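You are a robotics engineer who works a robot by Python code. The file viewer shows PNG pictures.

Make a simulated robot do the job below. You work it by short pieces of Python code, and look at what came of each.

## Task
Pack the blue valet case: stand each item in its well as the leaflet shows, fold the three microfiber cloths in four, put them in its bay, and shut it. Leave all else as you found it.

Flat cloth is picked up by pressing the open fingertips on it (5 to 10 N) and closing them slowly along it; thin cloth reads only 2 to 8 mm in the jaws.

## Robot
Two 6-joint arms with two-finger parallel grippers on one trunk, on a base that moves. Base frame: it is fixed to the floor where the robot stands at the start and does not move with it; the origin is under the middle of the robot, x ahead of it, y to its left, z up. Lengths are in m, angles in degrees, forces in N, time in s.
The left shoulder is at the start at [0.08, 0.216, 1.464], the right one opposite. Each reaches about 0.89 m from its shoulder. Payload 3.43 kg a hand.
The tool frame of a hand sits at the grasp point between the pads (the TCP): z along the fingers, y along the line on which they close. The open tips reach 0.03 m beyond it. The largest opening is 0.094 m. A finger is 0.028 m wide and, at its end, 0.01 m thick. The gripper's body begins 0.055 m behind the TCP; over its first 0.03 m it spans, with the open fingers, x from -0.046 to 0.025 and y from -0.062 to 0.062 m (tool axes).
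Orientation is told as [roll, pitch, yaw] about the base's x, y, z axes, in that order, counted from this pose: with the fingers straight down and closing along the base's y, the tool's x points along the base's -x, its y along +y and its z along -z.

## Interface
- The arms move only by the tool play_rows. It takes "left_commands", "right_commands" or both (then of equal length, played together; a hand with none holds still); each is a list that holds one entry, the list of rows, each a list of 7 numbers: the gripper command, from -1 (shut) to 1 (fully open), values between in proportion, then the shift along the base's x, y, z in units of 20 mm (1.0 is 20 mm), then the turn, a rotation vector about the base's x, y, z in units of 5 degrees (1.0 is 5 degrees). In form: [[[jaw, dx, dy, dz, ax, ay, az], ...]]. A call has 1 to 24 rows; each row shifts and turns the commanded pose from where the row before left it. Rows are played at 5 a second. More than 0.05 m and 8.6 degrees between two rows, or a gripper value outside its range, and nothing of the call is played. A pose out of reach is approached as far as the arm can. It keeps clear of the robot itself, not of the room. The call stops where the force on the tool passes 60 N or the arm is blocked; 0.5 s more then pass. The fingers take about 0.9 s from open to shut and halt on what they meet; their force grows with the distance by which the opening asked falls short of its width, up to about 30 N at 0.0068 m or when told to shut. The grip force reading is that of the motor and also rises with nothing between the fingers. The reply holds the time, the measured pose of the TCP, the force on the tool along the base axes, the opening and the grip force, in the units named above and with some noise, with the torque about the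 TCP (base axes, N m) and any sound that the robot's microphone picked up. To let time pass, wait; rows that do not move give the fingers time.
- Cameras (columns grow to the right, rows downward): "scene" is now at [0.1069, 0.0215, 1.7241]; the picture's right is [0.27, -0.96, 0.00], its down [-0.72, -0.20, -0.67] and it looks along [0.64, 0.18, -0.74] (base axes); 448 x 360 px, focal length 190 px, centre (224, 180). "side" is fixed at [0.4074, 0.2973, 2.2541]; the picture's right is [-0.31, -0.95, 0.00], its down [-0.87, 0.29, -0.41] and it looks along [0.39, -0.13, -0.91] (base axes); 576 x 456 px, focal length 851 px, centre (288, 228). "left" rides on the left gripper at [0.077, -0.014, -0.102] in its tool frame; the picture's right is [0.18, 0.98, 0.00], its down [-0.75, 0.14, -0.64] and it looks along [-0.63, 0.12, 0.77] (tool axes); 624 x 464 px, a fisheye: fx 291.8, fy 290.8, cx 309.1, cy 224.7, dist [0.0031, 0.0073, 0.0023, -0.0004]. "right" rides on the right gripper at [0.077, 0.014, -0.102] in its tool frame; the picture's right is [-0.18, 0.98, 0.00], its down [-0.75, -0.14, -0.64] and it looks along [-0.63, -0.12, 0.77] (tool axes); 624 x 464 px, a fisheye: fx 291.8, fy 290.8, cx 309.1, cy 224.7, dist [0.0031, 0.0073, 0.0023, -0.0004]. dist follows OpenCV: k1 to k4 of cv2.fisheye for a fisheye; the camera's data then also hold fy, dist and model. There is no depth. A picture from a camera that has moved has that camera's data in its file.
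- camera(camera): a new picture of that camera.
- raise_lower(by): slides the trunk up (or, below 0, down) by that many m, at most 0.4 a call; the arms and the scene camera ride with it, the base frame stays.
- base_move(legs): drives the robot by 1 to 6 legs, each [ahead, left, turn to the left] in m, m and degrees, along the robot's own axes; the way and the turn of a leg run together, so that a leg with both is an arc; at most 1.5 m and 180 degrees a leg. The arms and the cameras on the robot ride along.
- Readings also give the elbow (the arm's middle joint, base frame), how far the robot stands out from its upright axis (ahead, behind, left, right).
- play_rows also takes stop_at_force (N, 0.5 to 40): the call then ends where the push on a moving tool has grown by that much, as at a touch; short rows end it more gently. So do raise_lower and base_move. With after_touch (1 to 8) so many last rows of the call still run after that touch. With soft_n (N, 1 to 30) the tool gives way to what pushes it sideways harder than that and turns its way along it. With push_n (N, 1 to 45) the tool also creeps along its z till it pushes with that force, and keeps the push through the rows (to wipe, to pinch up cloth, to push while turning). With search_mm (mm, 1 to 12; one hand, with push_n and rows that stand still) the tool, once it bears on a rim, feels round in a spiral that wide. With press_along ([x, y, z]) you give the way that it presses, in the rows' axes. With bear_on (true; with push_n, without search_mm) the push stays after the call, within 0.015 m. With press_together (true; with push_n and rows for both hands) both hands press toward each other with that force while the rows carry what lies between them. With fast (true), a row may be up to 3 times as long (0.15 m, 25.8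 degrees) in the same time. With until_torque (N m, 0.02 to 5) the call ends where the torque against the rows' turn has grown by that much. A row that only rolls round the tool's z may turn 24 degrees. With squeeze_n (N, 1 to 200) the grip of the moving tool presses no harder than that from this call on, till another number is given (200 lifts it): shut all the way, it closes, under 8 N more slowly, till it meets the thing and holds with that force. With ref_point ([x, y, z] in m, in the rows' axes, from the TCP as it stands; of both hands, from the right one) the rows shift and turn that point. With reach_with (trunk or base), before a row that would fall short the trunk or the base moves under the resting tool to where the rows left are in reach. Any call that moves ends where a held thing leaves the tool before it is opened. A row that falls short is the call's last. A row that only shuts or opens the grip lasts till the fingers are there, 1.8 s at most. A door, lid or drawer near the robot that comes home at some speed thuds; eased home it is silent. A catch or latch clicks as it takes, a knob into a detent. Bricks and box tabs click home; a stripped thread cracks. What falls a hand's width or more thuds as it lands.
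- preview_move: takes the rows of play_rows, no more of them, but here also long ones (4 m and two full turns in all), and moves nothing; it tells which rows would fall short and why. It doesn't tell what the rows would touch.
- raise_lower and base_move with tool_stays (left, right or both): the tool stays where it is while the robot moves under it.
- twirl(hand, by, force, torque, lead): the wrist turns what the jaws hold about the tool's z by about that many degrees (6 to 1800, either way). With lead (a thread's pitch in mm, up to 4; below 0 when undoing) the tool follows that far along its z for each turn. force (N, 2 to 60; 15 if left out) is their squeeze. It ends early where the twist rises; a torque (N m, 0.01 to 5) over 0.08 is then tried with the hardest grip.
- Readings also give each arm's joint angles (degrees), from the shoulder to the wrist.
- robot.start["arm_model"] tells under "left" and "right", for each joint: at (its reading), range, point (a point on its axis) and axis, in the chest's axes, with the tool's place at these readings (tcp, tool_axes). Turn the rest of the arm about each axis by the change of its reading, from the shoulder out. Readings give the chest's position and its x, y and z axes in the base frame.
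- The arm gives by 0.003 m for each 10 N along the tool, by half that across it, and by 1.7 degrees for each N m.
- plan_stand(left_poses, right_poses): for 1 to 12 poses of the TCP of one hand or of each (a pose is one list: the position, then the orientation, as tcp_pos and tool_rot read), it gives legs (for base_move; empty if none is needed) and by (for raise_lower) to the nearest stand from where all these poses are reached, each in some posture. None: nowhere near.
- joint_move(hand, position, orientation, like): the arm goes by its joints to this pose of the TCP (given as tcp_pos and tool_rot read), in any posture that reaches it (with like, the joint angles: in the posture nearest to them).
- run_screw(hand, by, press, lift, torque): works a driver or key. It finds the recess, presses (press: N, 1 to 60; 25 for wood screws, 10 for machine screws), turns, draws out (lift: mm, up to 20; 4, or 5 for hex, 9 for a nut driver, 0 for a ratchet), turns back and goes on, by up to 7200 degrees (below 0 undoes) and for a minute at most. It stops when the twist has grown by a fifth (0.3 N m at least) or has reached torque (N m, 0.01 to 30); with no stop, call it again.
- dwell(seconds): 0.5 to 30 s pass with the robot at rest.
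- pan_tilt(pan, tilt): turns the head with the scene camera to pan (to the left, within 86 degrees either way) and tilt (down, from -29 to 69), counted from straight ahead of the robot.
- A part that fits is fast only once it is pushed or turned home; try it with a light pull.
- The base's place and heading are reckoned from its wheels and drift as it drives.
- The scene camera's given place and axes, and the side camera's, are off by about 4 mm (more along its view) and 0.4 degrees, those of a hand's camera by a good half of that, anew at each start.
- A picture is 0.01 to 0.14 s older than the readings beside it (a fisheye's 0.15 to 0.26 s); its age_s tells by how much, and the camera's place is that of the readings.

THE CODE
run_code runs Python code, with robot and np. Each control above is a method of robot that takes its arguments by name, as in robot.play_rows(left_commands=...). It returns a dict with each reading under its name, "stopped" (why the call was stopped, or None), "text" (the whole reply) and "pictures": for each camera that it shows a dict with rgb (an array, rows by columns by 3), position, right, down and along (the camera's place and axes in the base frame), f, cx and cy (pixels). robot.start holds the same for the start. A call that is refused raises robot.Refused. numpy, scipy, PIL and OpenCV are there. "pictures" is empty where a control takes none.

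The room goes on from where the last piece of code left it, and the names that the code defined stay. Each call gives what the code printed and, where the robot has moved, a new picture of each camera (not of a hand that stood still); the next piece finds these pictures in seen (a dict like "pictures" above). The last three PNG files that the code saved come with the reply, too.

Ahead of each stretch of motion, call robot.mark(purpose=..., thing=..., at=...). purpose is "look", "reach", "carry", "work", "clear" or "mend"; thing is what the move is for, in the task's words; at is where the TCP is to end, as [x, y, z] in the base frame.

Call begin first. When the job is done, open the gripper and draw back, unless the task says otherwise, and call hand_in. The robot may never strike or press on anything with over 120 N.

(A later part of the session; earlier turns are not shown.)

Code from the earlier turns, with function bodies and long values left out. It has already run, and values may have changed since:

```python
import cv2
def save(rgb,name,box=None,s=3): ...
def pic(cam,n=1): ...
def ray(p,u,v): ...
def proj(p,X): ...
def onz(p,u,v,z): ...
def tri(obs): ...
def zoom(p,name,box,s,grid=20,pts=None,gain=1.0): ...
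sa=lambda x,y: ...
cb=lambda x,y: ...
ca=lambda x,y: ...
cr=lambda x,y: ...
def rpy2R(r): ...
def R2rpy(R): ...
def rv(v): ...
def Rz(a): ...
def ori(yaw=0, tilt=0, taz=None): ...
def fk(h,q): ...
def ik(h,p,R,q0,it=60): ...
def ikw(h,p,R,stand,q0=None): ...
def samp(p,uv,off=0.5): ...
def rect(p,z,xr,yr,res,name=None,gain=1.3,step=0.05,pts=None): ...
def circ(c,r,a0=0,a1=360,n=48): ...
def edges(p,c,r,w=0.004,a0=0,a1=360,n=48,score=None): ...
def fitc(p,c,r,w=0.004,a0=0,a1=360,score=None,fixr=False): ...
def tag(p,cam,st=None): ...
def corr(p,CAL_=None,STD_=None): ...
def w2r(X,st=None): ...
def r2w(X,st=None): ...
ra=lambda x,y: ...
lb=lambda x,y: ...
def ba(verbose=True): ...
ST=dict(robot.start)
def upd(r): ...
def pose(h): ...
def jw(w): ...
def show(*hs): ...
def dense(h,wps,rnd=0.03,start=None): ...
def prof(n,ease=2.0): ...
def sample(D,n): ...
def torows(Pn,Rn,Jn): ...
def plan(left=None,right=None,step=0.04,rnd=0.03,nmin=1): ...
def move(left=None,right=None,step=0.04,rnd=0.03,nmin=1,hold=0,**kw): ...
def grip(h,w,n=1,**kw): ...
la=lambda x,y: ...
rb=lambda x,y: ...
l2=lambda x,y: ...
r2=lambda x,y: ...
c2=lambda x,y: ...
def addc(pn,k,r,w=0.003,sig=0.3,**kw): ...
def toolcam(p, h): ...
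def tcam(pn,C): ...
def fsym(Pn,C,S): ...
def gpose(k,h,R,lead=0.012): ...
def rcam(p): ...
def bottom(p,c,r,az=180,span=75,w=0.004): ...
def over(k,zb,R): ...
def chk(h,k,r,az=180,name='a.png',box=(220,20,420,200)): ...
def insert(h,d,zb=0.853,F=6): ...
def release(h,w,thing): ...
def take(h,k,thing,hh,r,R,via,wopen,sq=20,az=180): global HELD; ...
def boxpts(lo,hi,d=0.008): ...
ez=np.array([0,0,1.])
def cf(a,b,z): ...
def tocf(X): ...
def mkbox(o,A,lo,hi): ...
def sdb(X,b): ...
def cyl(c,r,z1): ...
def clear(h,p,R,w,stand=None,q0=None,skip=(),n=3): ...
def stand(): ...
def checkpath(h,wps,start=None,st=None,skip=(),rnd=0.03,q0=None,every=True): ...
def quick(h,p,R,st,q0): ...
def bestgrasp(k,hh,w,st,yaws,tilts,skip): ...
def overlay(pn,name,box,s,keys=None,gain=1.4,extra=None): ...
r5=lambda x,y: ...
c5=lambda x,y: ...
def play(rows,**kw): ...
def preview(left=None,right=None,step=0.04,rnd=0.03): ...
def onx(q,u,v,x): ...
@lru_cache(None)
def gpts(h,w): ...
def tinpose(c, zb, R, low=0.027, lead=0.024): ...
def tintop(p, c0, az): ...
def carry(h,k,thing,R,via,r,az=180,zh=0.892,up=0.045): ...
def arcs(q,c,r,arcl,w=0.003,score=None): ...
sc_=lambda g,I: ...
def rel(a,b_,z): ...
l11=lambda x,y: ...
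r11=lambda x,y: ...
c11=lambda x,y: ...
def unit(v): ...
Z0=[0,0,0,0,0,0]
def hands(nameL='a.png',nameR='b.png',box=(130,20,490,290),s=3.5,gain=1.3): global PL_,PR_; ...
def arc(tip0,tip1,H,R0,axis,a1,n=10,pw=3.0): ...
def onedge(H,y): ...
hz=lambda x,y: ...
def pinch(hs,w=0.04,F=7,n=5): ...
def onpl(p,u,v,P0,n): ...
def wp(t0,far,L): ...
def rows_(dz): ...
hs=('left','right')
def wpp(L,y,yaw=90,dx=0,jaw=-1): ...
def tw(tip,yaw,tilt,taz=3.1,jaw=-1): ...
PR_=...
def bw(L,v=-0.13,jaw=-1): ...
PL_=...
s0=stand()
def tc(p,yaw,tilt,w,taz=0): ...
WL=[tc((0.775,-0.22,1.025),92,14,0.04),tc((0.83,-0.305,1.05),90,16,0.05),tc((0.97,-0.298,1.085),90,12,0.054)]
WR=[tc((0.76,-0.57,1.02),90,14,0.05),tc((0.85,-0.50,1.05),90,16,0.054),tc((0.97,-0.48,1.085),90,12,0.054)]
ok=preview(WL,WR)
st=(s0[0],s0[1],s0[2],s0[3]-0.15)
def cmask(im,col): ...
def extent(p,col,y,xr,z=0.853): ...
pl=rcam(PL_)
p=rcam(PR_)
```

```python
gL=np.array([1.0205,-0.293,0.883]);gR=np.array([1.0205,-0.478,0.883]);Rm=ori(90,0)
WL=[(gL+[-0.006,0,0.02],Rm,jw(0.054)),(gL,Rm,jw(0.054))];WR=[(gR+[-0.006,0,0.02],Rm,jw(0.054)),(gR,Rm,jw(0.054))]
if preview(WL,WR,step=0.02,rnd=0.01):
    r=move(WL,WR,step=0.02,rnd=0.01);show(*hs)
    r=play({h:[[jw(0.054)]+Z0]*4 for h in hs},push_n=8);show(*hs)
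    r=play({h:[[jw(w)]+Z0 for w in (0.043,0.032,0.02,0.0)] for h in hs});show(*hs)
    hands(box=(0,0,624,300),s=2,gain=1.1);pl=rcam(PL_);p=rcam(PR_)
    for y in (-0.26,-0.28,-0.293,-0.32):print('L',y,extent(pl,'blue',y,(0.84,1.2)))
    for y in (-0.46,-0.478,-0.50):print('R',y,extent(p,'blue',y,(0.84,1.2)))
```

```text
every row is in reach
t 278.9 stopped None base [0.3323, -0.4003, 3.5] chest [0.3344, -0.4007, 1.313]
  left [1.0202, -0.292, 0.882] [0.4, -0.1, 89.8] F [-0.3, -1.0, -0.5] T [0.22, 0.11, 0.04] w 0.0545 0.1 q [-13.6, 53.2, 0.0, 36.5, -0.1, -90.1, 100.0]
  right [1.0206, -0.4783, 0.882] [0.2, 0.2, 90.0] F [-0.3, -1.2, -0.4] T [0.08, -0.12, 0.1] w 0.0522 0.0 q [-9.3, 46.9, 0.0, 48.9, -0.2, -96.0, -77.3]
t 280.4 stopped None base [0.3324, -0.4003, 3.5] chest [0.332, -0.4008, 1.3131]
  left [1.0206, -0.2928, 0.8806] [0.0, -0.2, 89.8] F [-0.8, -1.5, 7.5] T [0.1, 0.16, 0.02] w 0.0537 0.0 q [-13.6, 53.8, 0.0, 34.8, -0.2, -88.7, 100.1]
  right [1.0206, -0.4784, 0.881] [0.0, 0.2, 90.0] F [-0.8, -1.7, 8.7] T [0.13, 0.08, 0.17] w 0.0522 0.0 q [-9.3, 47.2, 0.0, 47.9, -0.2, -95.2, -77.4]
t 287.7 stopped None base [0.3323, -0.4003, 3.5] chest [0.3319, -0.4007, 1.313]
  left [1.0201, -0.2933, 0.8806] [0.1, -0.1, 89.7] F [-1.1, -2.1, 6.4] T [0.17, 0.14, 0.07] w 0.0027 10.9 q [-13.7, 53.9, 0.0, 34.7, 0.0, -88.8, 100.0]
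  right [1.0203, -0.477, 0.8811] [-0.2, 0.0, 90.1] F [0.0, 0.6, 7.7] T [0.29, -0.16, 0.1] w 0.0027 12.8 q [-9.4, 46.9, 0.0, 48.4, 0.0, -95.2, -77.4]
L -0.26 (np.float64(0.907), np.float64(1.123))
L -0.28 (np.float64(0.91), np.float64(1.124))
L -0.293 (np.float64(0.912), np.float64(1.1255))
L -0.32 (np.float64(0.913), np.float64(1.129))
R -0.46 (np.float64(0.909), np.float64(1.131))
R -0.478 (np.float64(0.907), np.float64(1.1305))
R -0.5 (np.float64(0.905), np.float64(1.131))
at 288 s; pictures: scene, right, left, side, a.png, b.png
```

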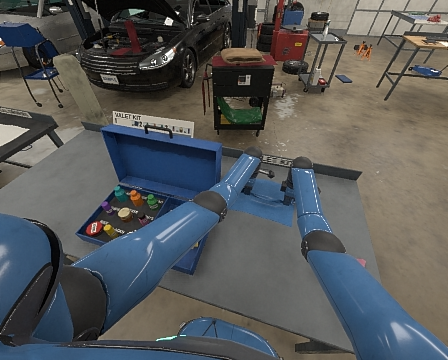

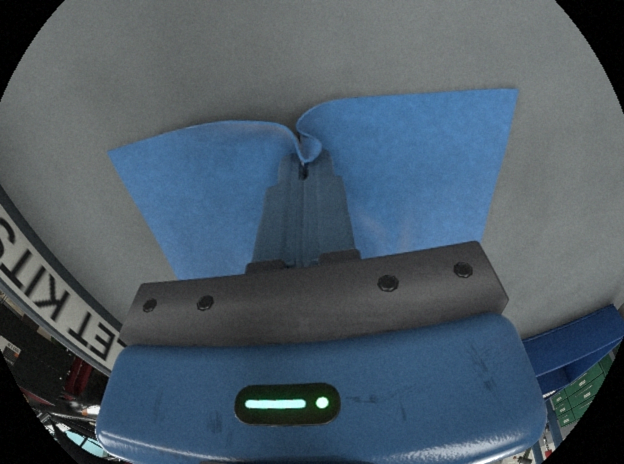

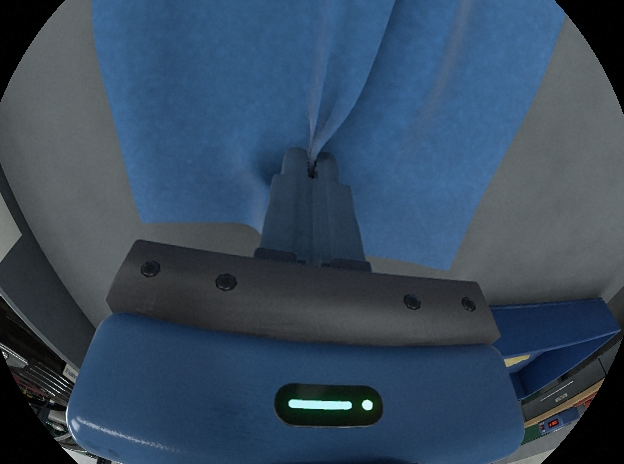

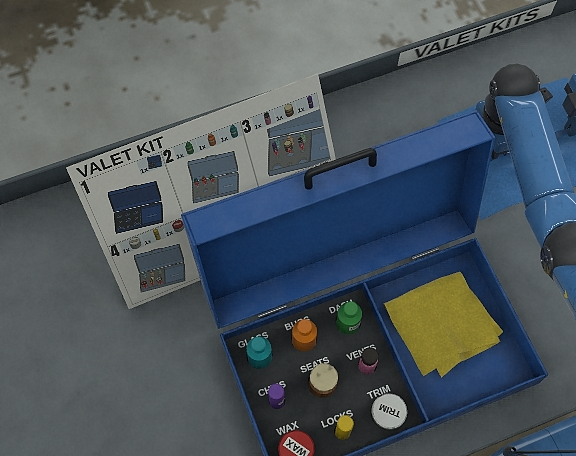

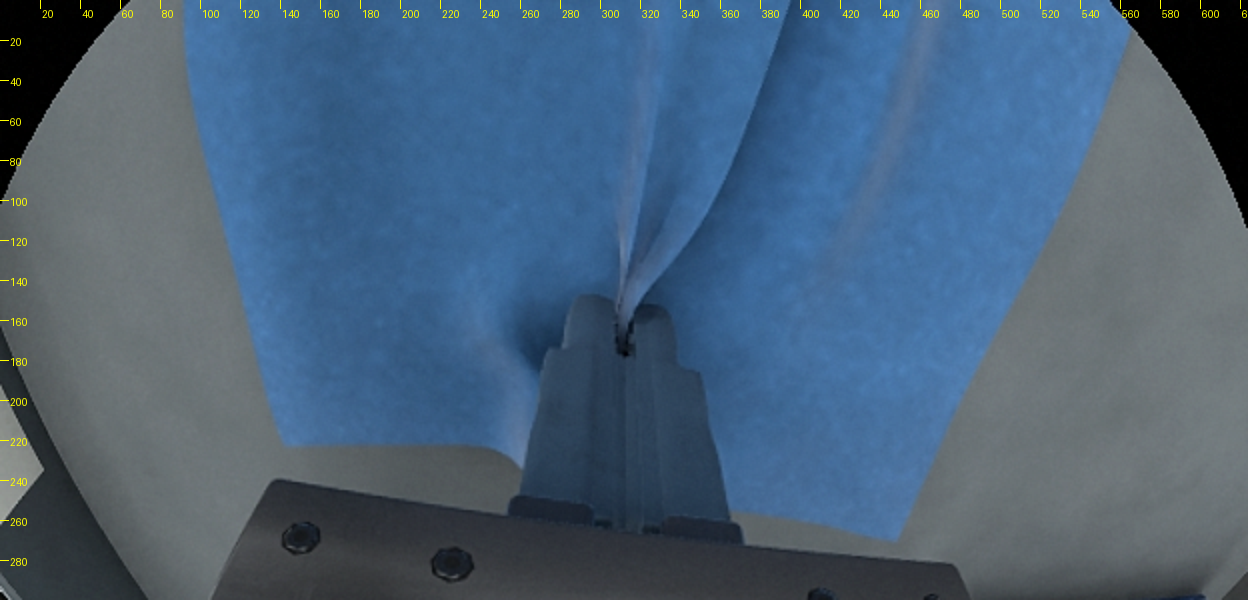

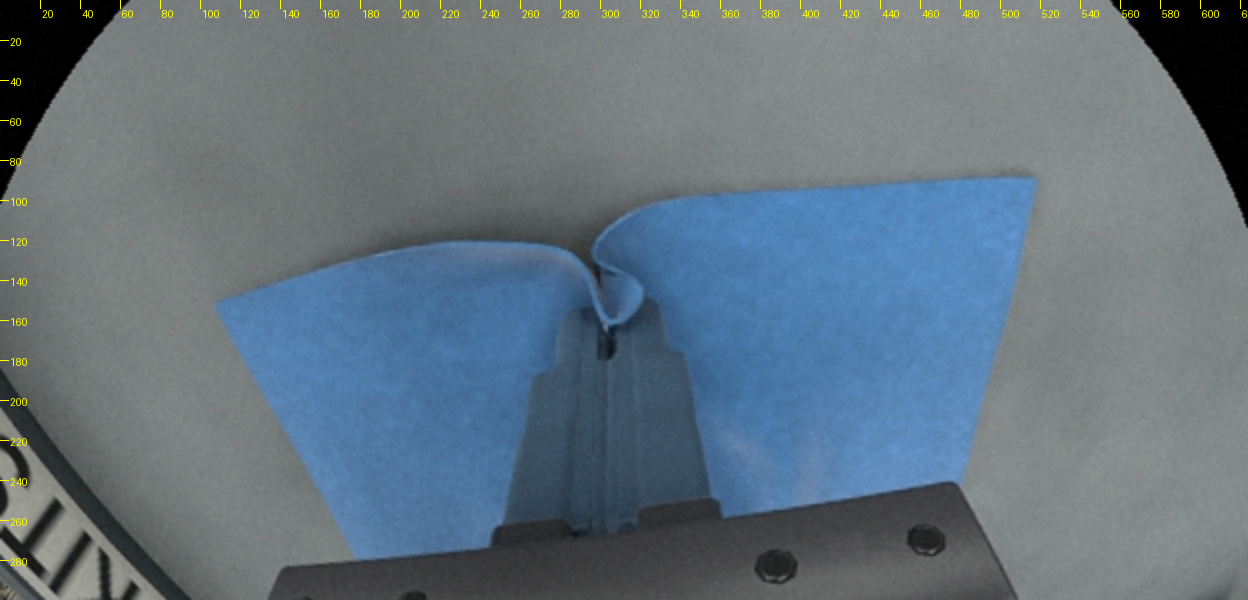

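```python
robot.mark(purpose='work',thing='blue microfiber cloth',at=[0.665,-0.30,0.892])
r=upd(robot.raise_lower(by=0.15));show(*hs)
L1=[(0.95,1.0,10),(0.865,0.995,18)]
L2=[(0.815,0.966,20),(0.770,0.952,22),(0.728,0.920,26),(0.698,0.884,31),(0.680,0.867,35)]
WL=[tw((x,-0.293-0.014*min(1,(1.02-x)/0.16),z),90,t,0) for x,z,t in L1+L2];WR=[tw((x,-0.478-0.014*min(1,(1.02-x)/0.16),z),90,t,0) for x,z,t in L1+L2]
hands(box=(200,0,420,220),s=5,gain=1.1)
checkpath('left',WL,skip=('table',));ok=preview(WL,WR,step=0.025,rnd=0.015)
```

```text
t 290.2 stopped None base [0.3323, -0.4003, 3.5] chest [0.3349, -0.4006, 1.4627]
  left [1.0206, -0.2924, 1.0242] [0.4, -0.2, 89.8] F [0.5, -0.4, -1.1] T [0.03, 0.29, 0.02] w 0.0027 10.7 q [-13.6, 53.8, 0.0, 34.0, -0.1, -88.3, 100.1]
  right [1.0209, -0.4775, 1.0256] [0.1, 0.0, 90.1] F [-1.1, -0.5, -0.9] T [0.26, -0.16, 0.05] w 0.0025 12.2 q [-9.3, 46.8, 0.0, 48.0, 0.1, -94.9, -77.4]
n 20 max ik err 0.0001 end q [-45. -25.   0. 111. -26. -61. 139.] max|q6| 100.0 max dq 14.0
   ((0.06, 'fore', 'lid'), 2, array([ 0.992, -0.295,  1.026]), array([-15.,  42.,   0.,  57.,  -1., -95., 101.]), np.float64(0.0))
   ((0.061, 'body', 'wallR'), 20, array([ 0.663, -0.307,  0.892]), array([-45., -25.,   0., 111., -26., -61., 139.]), np.float64(0.0))
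   ((0.064, 'body', 'lid'), 3, array([ 0.97 , -0.297,  1.028]), array([-16.,  36.,   0.,  68.,  -1., -98., 102.]), np.float64(0.0001))
   ((0.097, 'fing', 'wallR'), 15, array([ 0.726, -0.307,  0.955]), array([-31., -13.,   0., 117., -12., -82., 117.]), np.float64(0.0))
every row is in reach
at 292 s; pictures: scene, right, left, side, a.png, b.png
```

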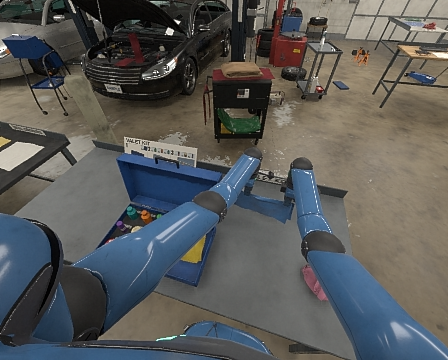

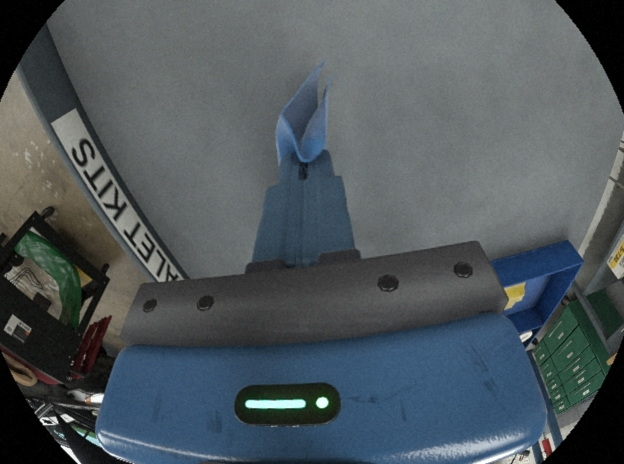

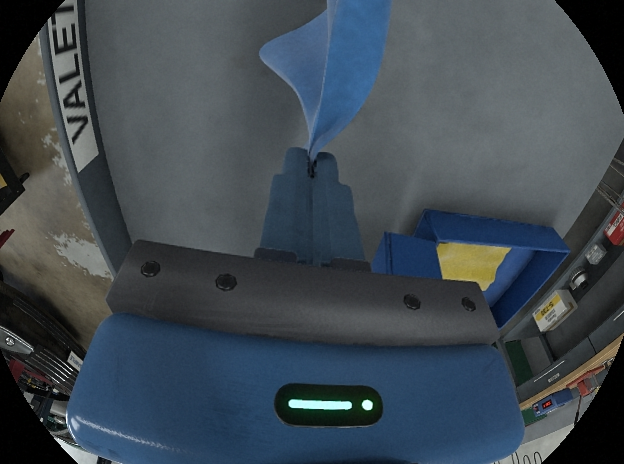

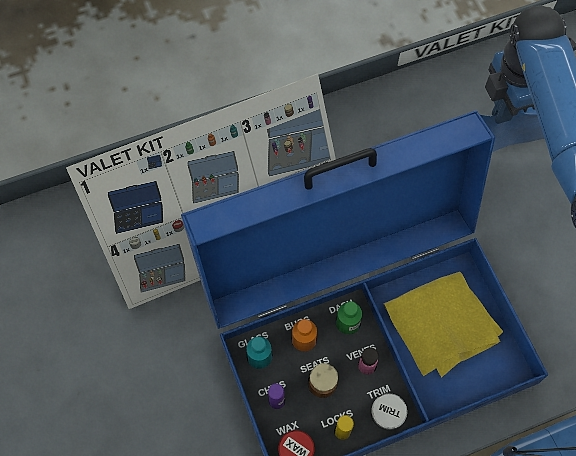

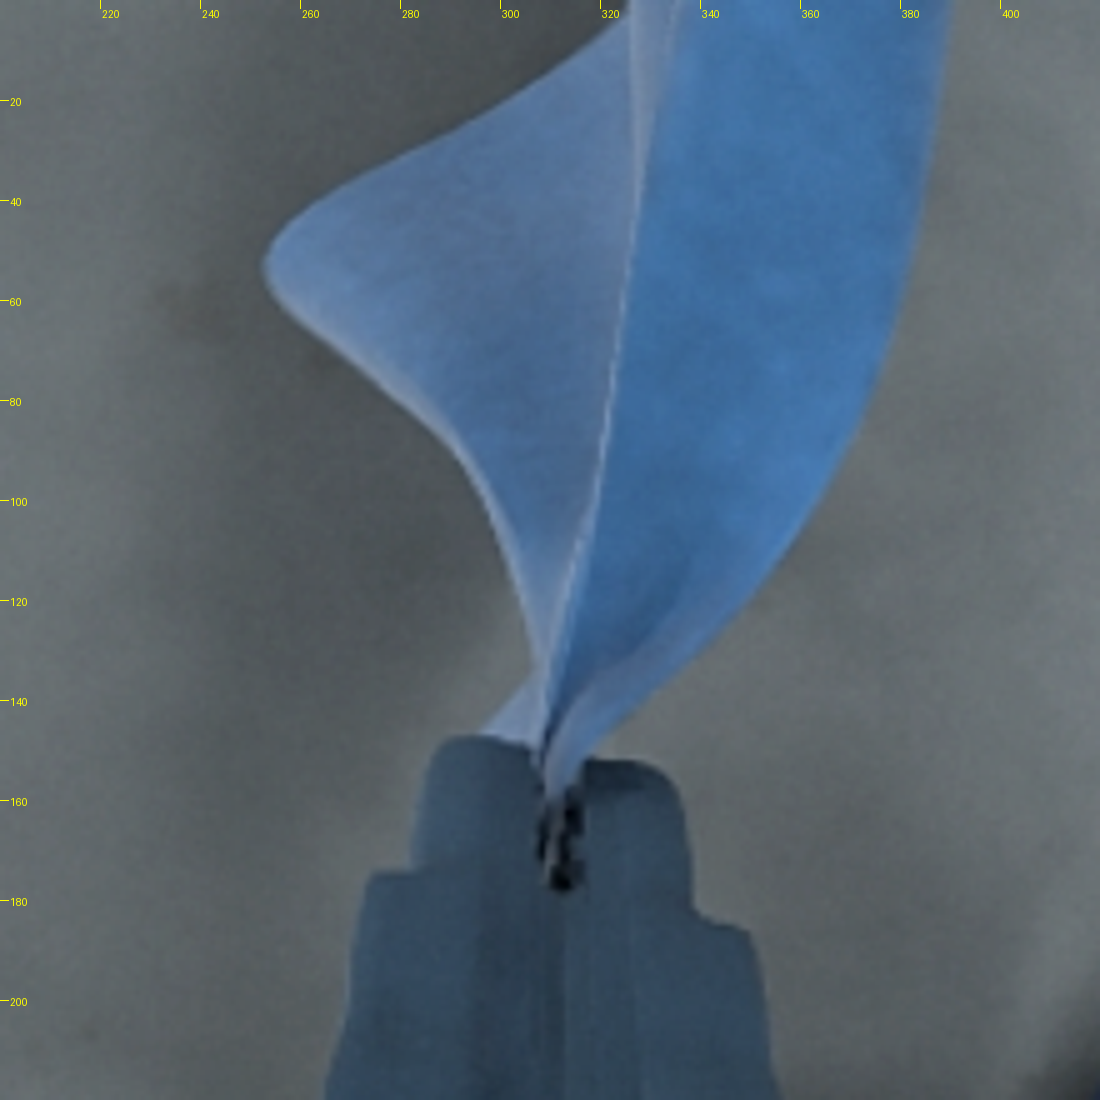

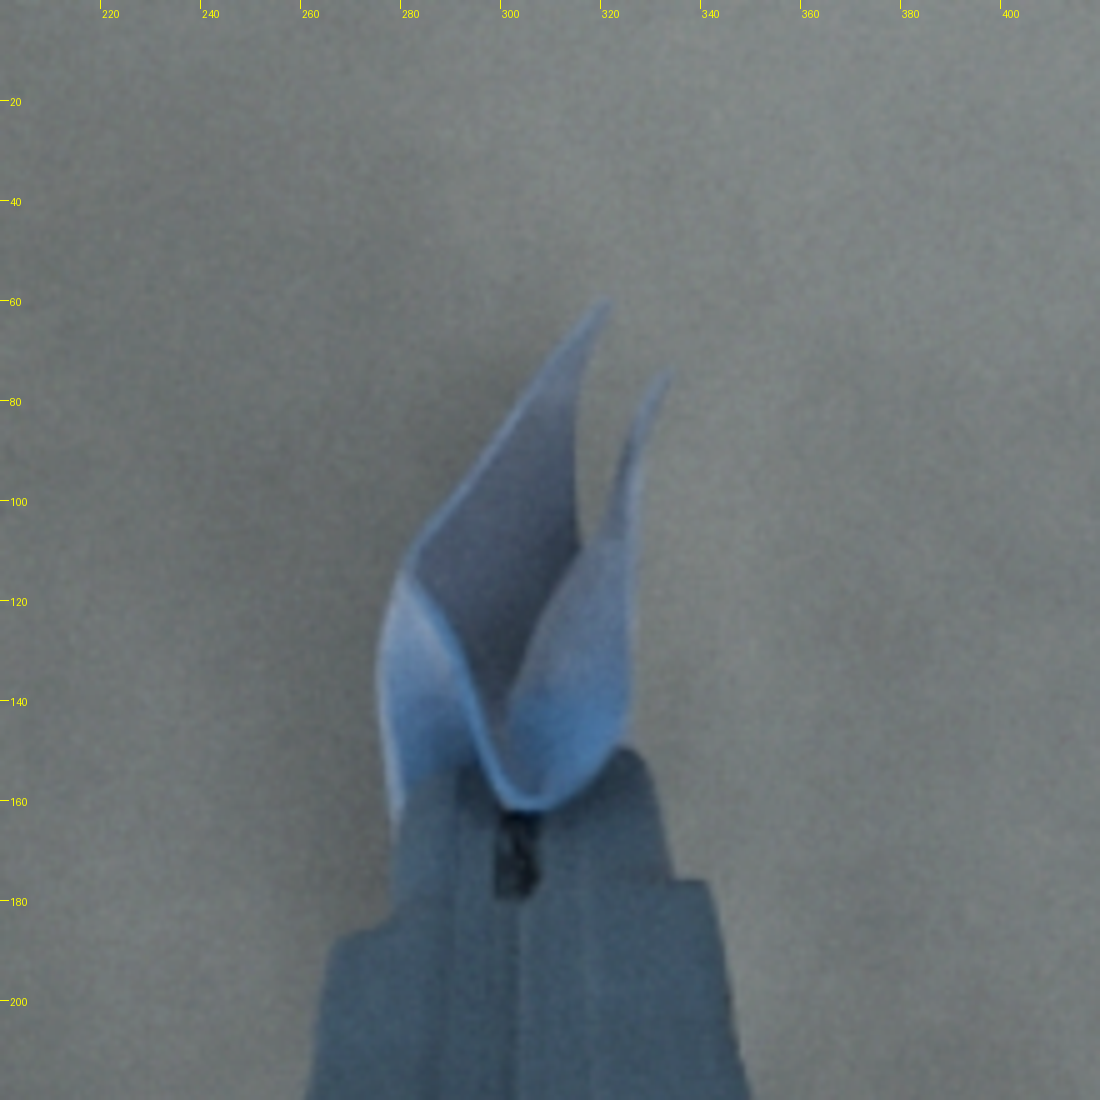

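```python
sc=pic('scene',6);zoom(sc,'a.png',(220,160,320,240),11,gain=1.3)
ps=pic('side',3);zoom(ps,'b.png',(470,80,576,170),10,gain=1.3)
zoom(PL_,'c.png',(200,0,440,180),4.5,gain=1.3)
```

```text
at 292 s; pictures: a.png, b.png, c.png
```

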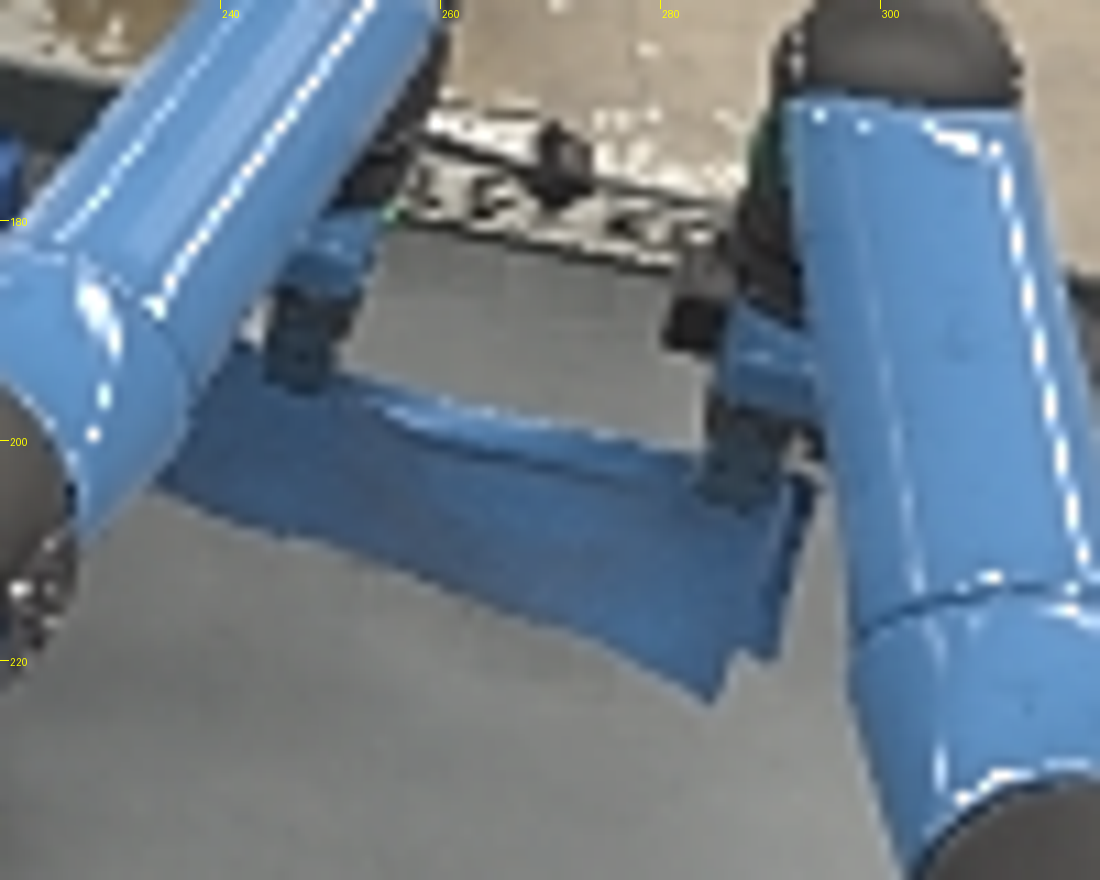

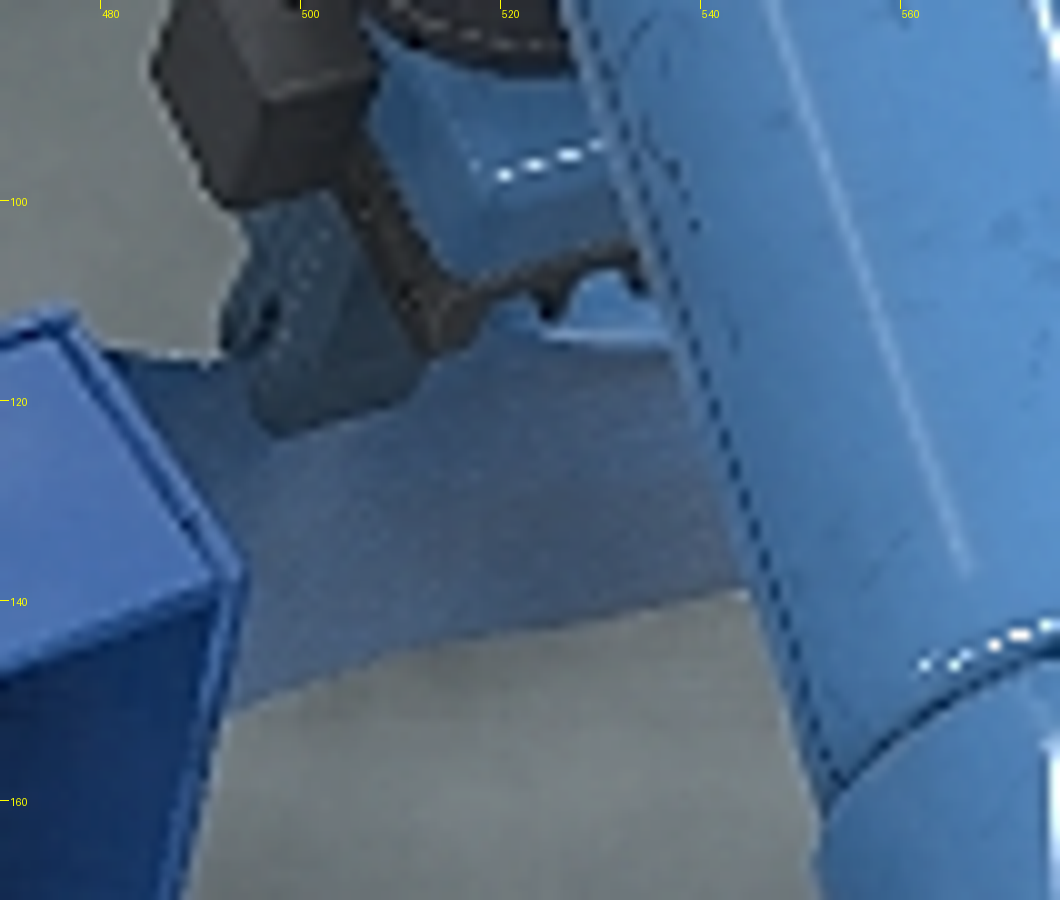

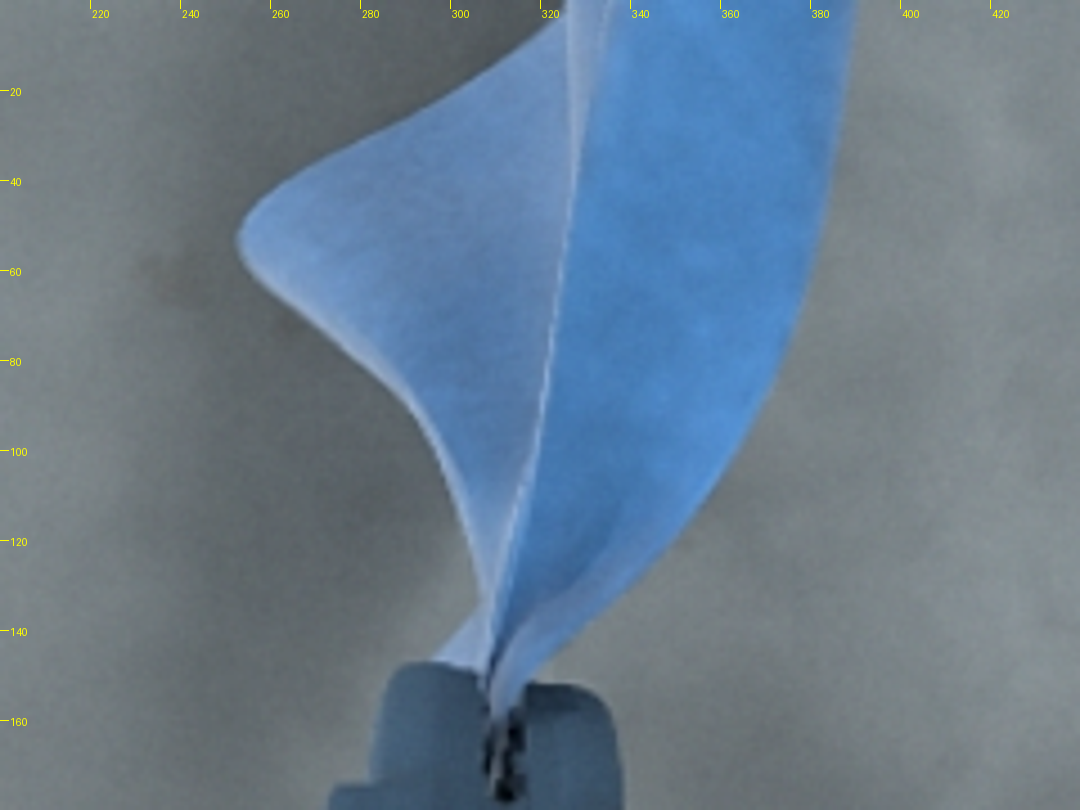

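```python
L1=[(0.95,0.995,10),(0.885,0.985,17)]
L2=[(0.845,0.964,19),(0.795,0.950,21),(0.745,0.918,25),(0.705,0.884,31),(0.680,0.867,35)]
WL=[tw((x,-0.293-0.013*min(1,(1.02-x)/0.16),z),90,t,0) for x,z,t in L1+L2];WR=[tw((x,-0.478-0.016*min(1,(1.02-x)/0.16),z),90,t,0) for x,z,t in L1+L2]
if preview(WL,WR,step=0.025,rnd=0.015):
    r=move(WL,WR,step=0.024,rnd=0.015);show(*hs);hands(box=(60,0,420,270),s=3.3,gain=1.1)
    sc=corr(tag(pic('scene',4),'scene'));_=rect(sc,0.853,(0.60,0.90),(-0.60,-0.22),0.0004,'c.png',step=0.02,gain=1.1)
```

```text
every row is in reach
t 296.4 stopped None base [0.3323, -0.4003, 3.5] chest [0.3342, -0.4007, 1.4628]
  left [0.6625, -0.3066, 0.8925] [-35.2, 0.1, 90.0] F [0.8, -2.1, -0.6] T [-0.07, 0.13, 0.15] w 0.0027 10.8 q [-44.7, -25.7, 0.0, 111.5, -25.9, -60.4, 139.1]
  right [0.6627, -0.4941, 0.8922] [-34.9, -0.1, 90.2] F [-0.4, 1.1, 1.0] T [0.13, 0.01, 0.18] w 0.0025 11.8 q [-41.1, -29.4, 0.0, 113.7, -27.2, -60.6, -37.3]
at 296 s; pictures: scene, right, left, side, a.png, b.png, c.png
```

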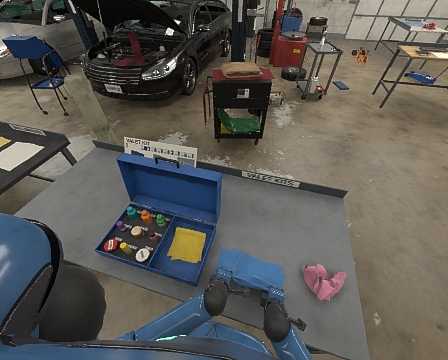

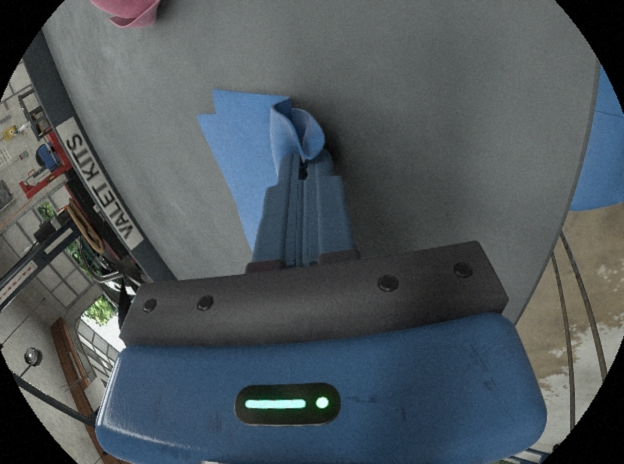

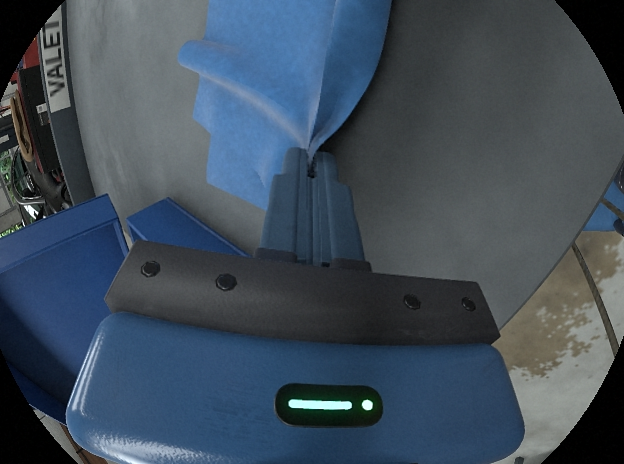

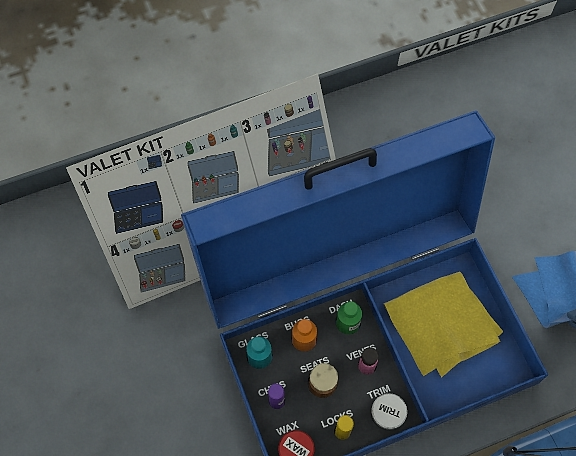

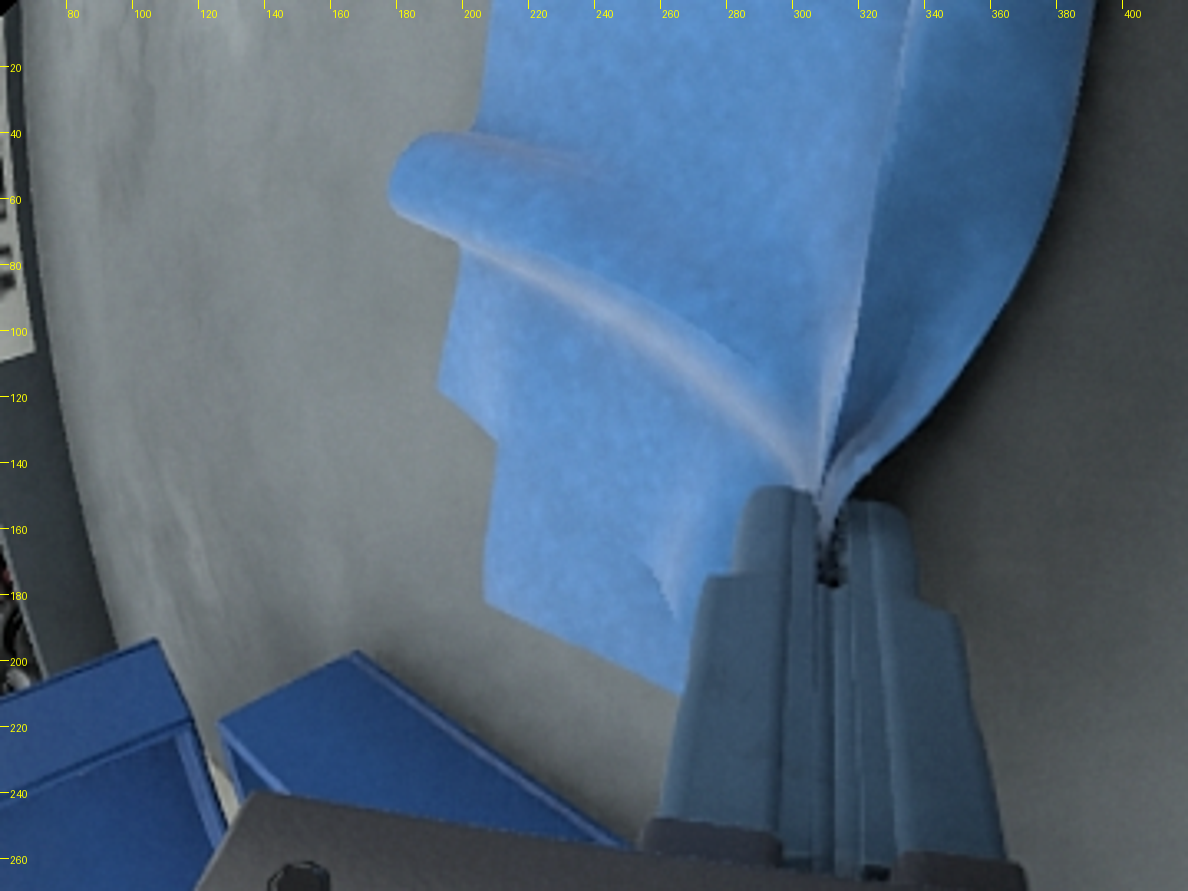

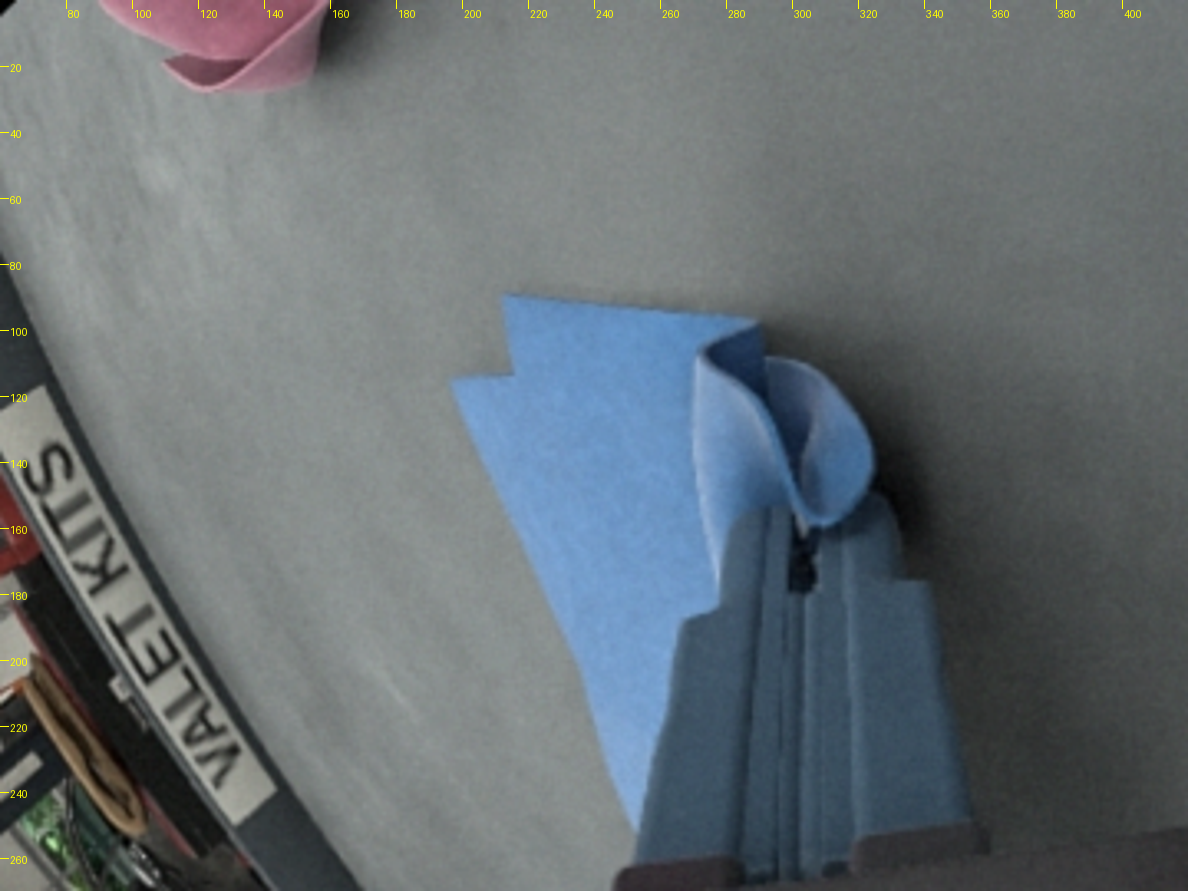

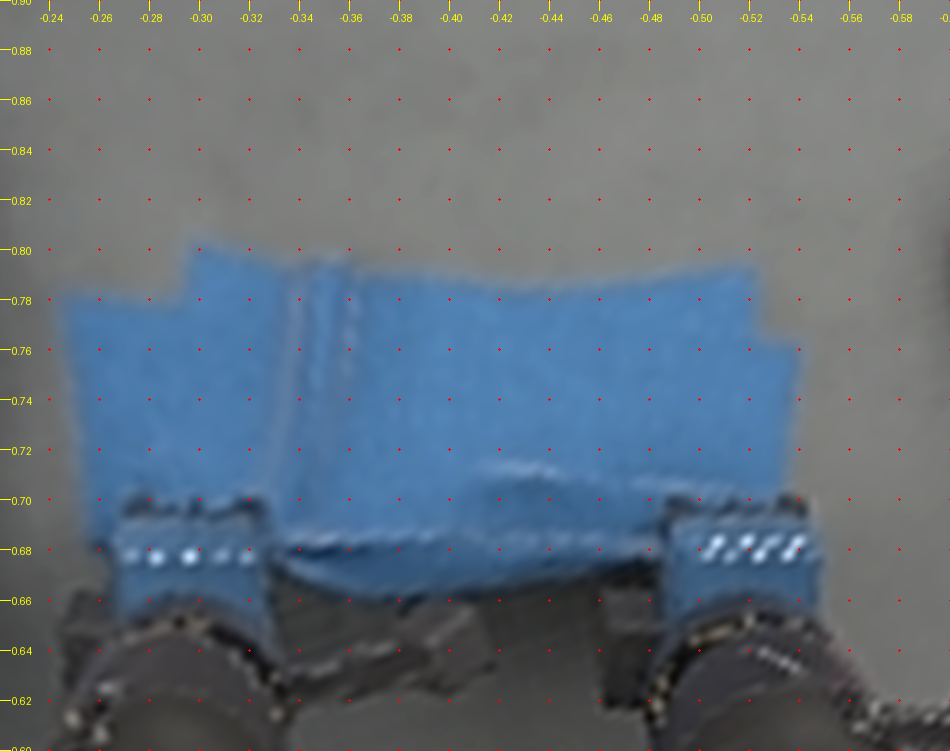

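```python
tl,Rl=pose('left');tr,Rr=pose('right')
R0y=ori(0,0);g=np.array([0.722,-0.396,0.884])
WL=[(tl+[-0.026,0,0.004],ori(90,33,0),jw(0.022)),(tl+[-0.040,0,0.016],ori(90,30,0),jw(0.024)),(tl+[-0.030,0,0.06],ori(85,20,0),jw(0.03)),(np.array([0.675,-0.34,0.96]),ori(45,6,0),jw(0.045)),(g+ez*0.06,R0y,jw(0.056))]
WR=[(tr+[-0.026,0,0.004],ori(90,33,0),jw(0.022)),(tr+[-0.040,0,0.016],ori(90,30,0),jw(0.024)),(tr+[-0.030,-0.005,0.06],ori(90,20,0),jw(0.03)),(np.array([0.66,-0.56,0.965]),ori(90,12,0),jw(0.04)),(np.array([0.72,-0.62,0.975]),ori(90,8,0),jw(0.045))]
if preview(WL,WR,step=0.03,rnd=0.008):
    robot.mark(purpose='clear',thing='blue microfiber cloth',at=list(WL[2][0]))
    play({h:[[jw(0.018),0,0,0.05,0,0,0],[jw(0.02),-0.3,0,0.05,0,0,0]] for h in hs})
    robot.mark(purpose='reach',thing='blue microfiber cloth',at=list(g))
    r=move(WL,WR,step=0.03,rnd=0.008);show(*hs);hands(box=(60,0,560,300),s=2.5,gain=1.1)
    pl=corr(PL_);_=rect(pl,0.854,(0.60,0.86),(-0.58,-0.22),0.0003,'c.png',step=0.02,gain=1.0)
```

```text
every row is in reach
t 301.9 stopped None base [0.3323, -0.4003, 3.5] chest [0.3341, -0.4006, 1.4628]
  left [0.7222, -0.3957, 0.9436] [0.0, -0.2, 0.2] F [0.7, 1.4, -0.1] T [-0.03, 0.27, 0.09] w 0.0548 0.0 q [-37.2, 5.1, 0.0, 99.4, -0.1, -104.3, 34.0]
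  right [0.7194, -0.6202, 0.9747] [-8.2, -0.1, 90.2] F [-1.9, 0.0, -0.4] T [0.01, -0.1, 0.11] w 0.0455 0.0 q [5.4, -13.2, 0.0, 123.6, 0.4, -102.3, -92.1]
at 302 s; pictures: scene, right, left, side, a.png, b.png, c.png
```

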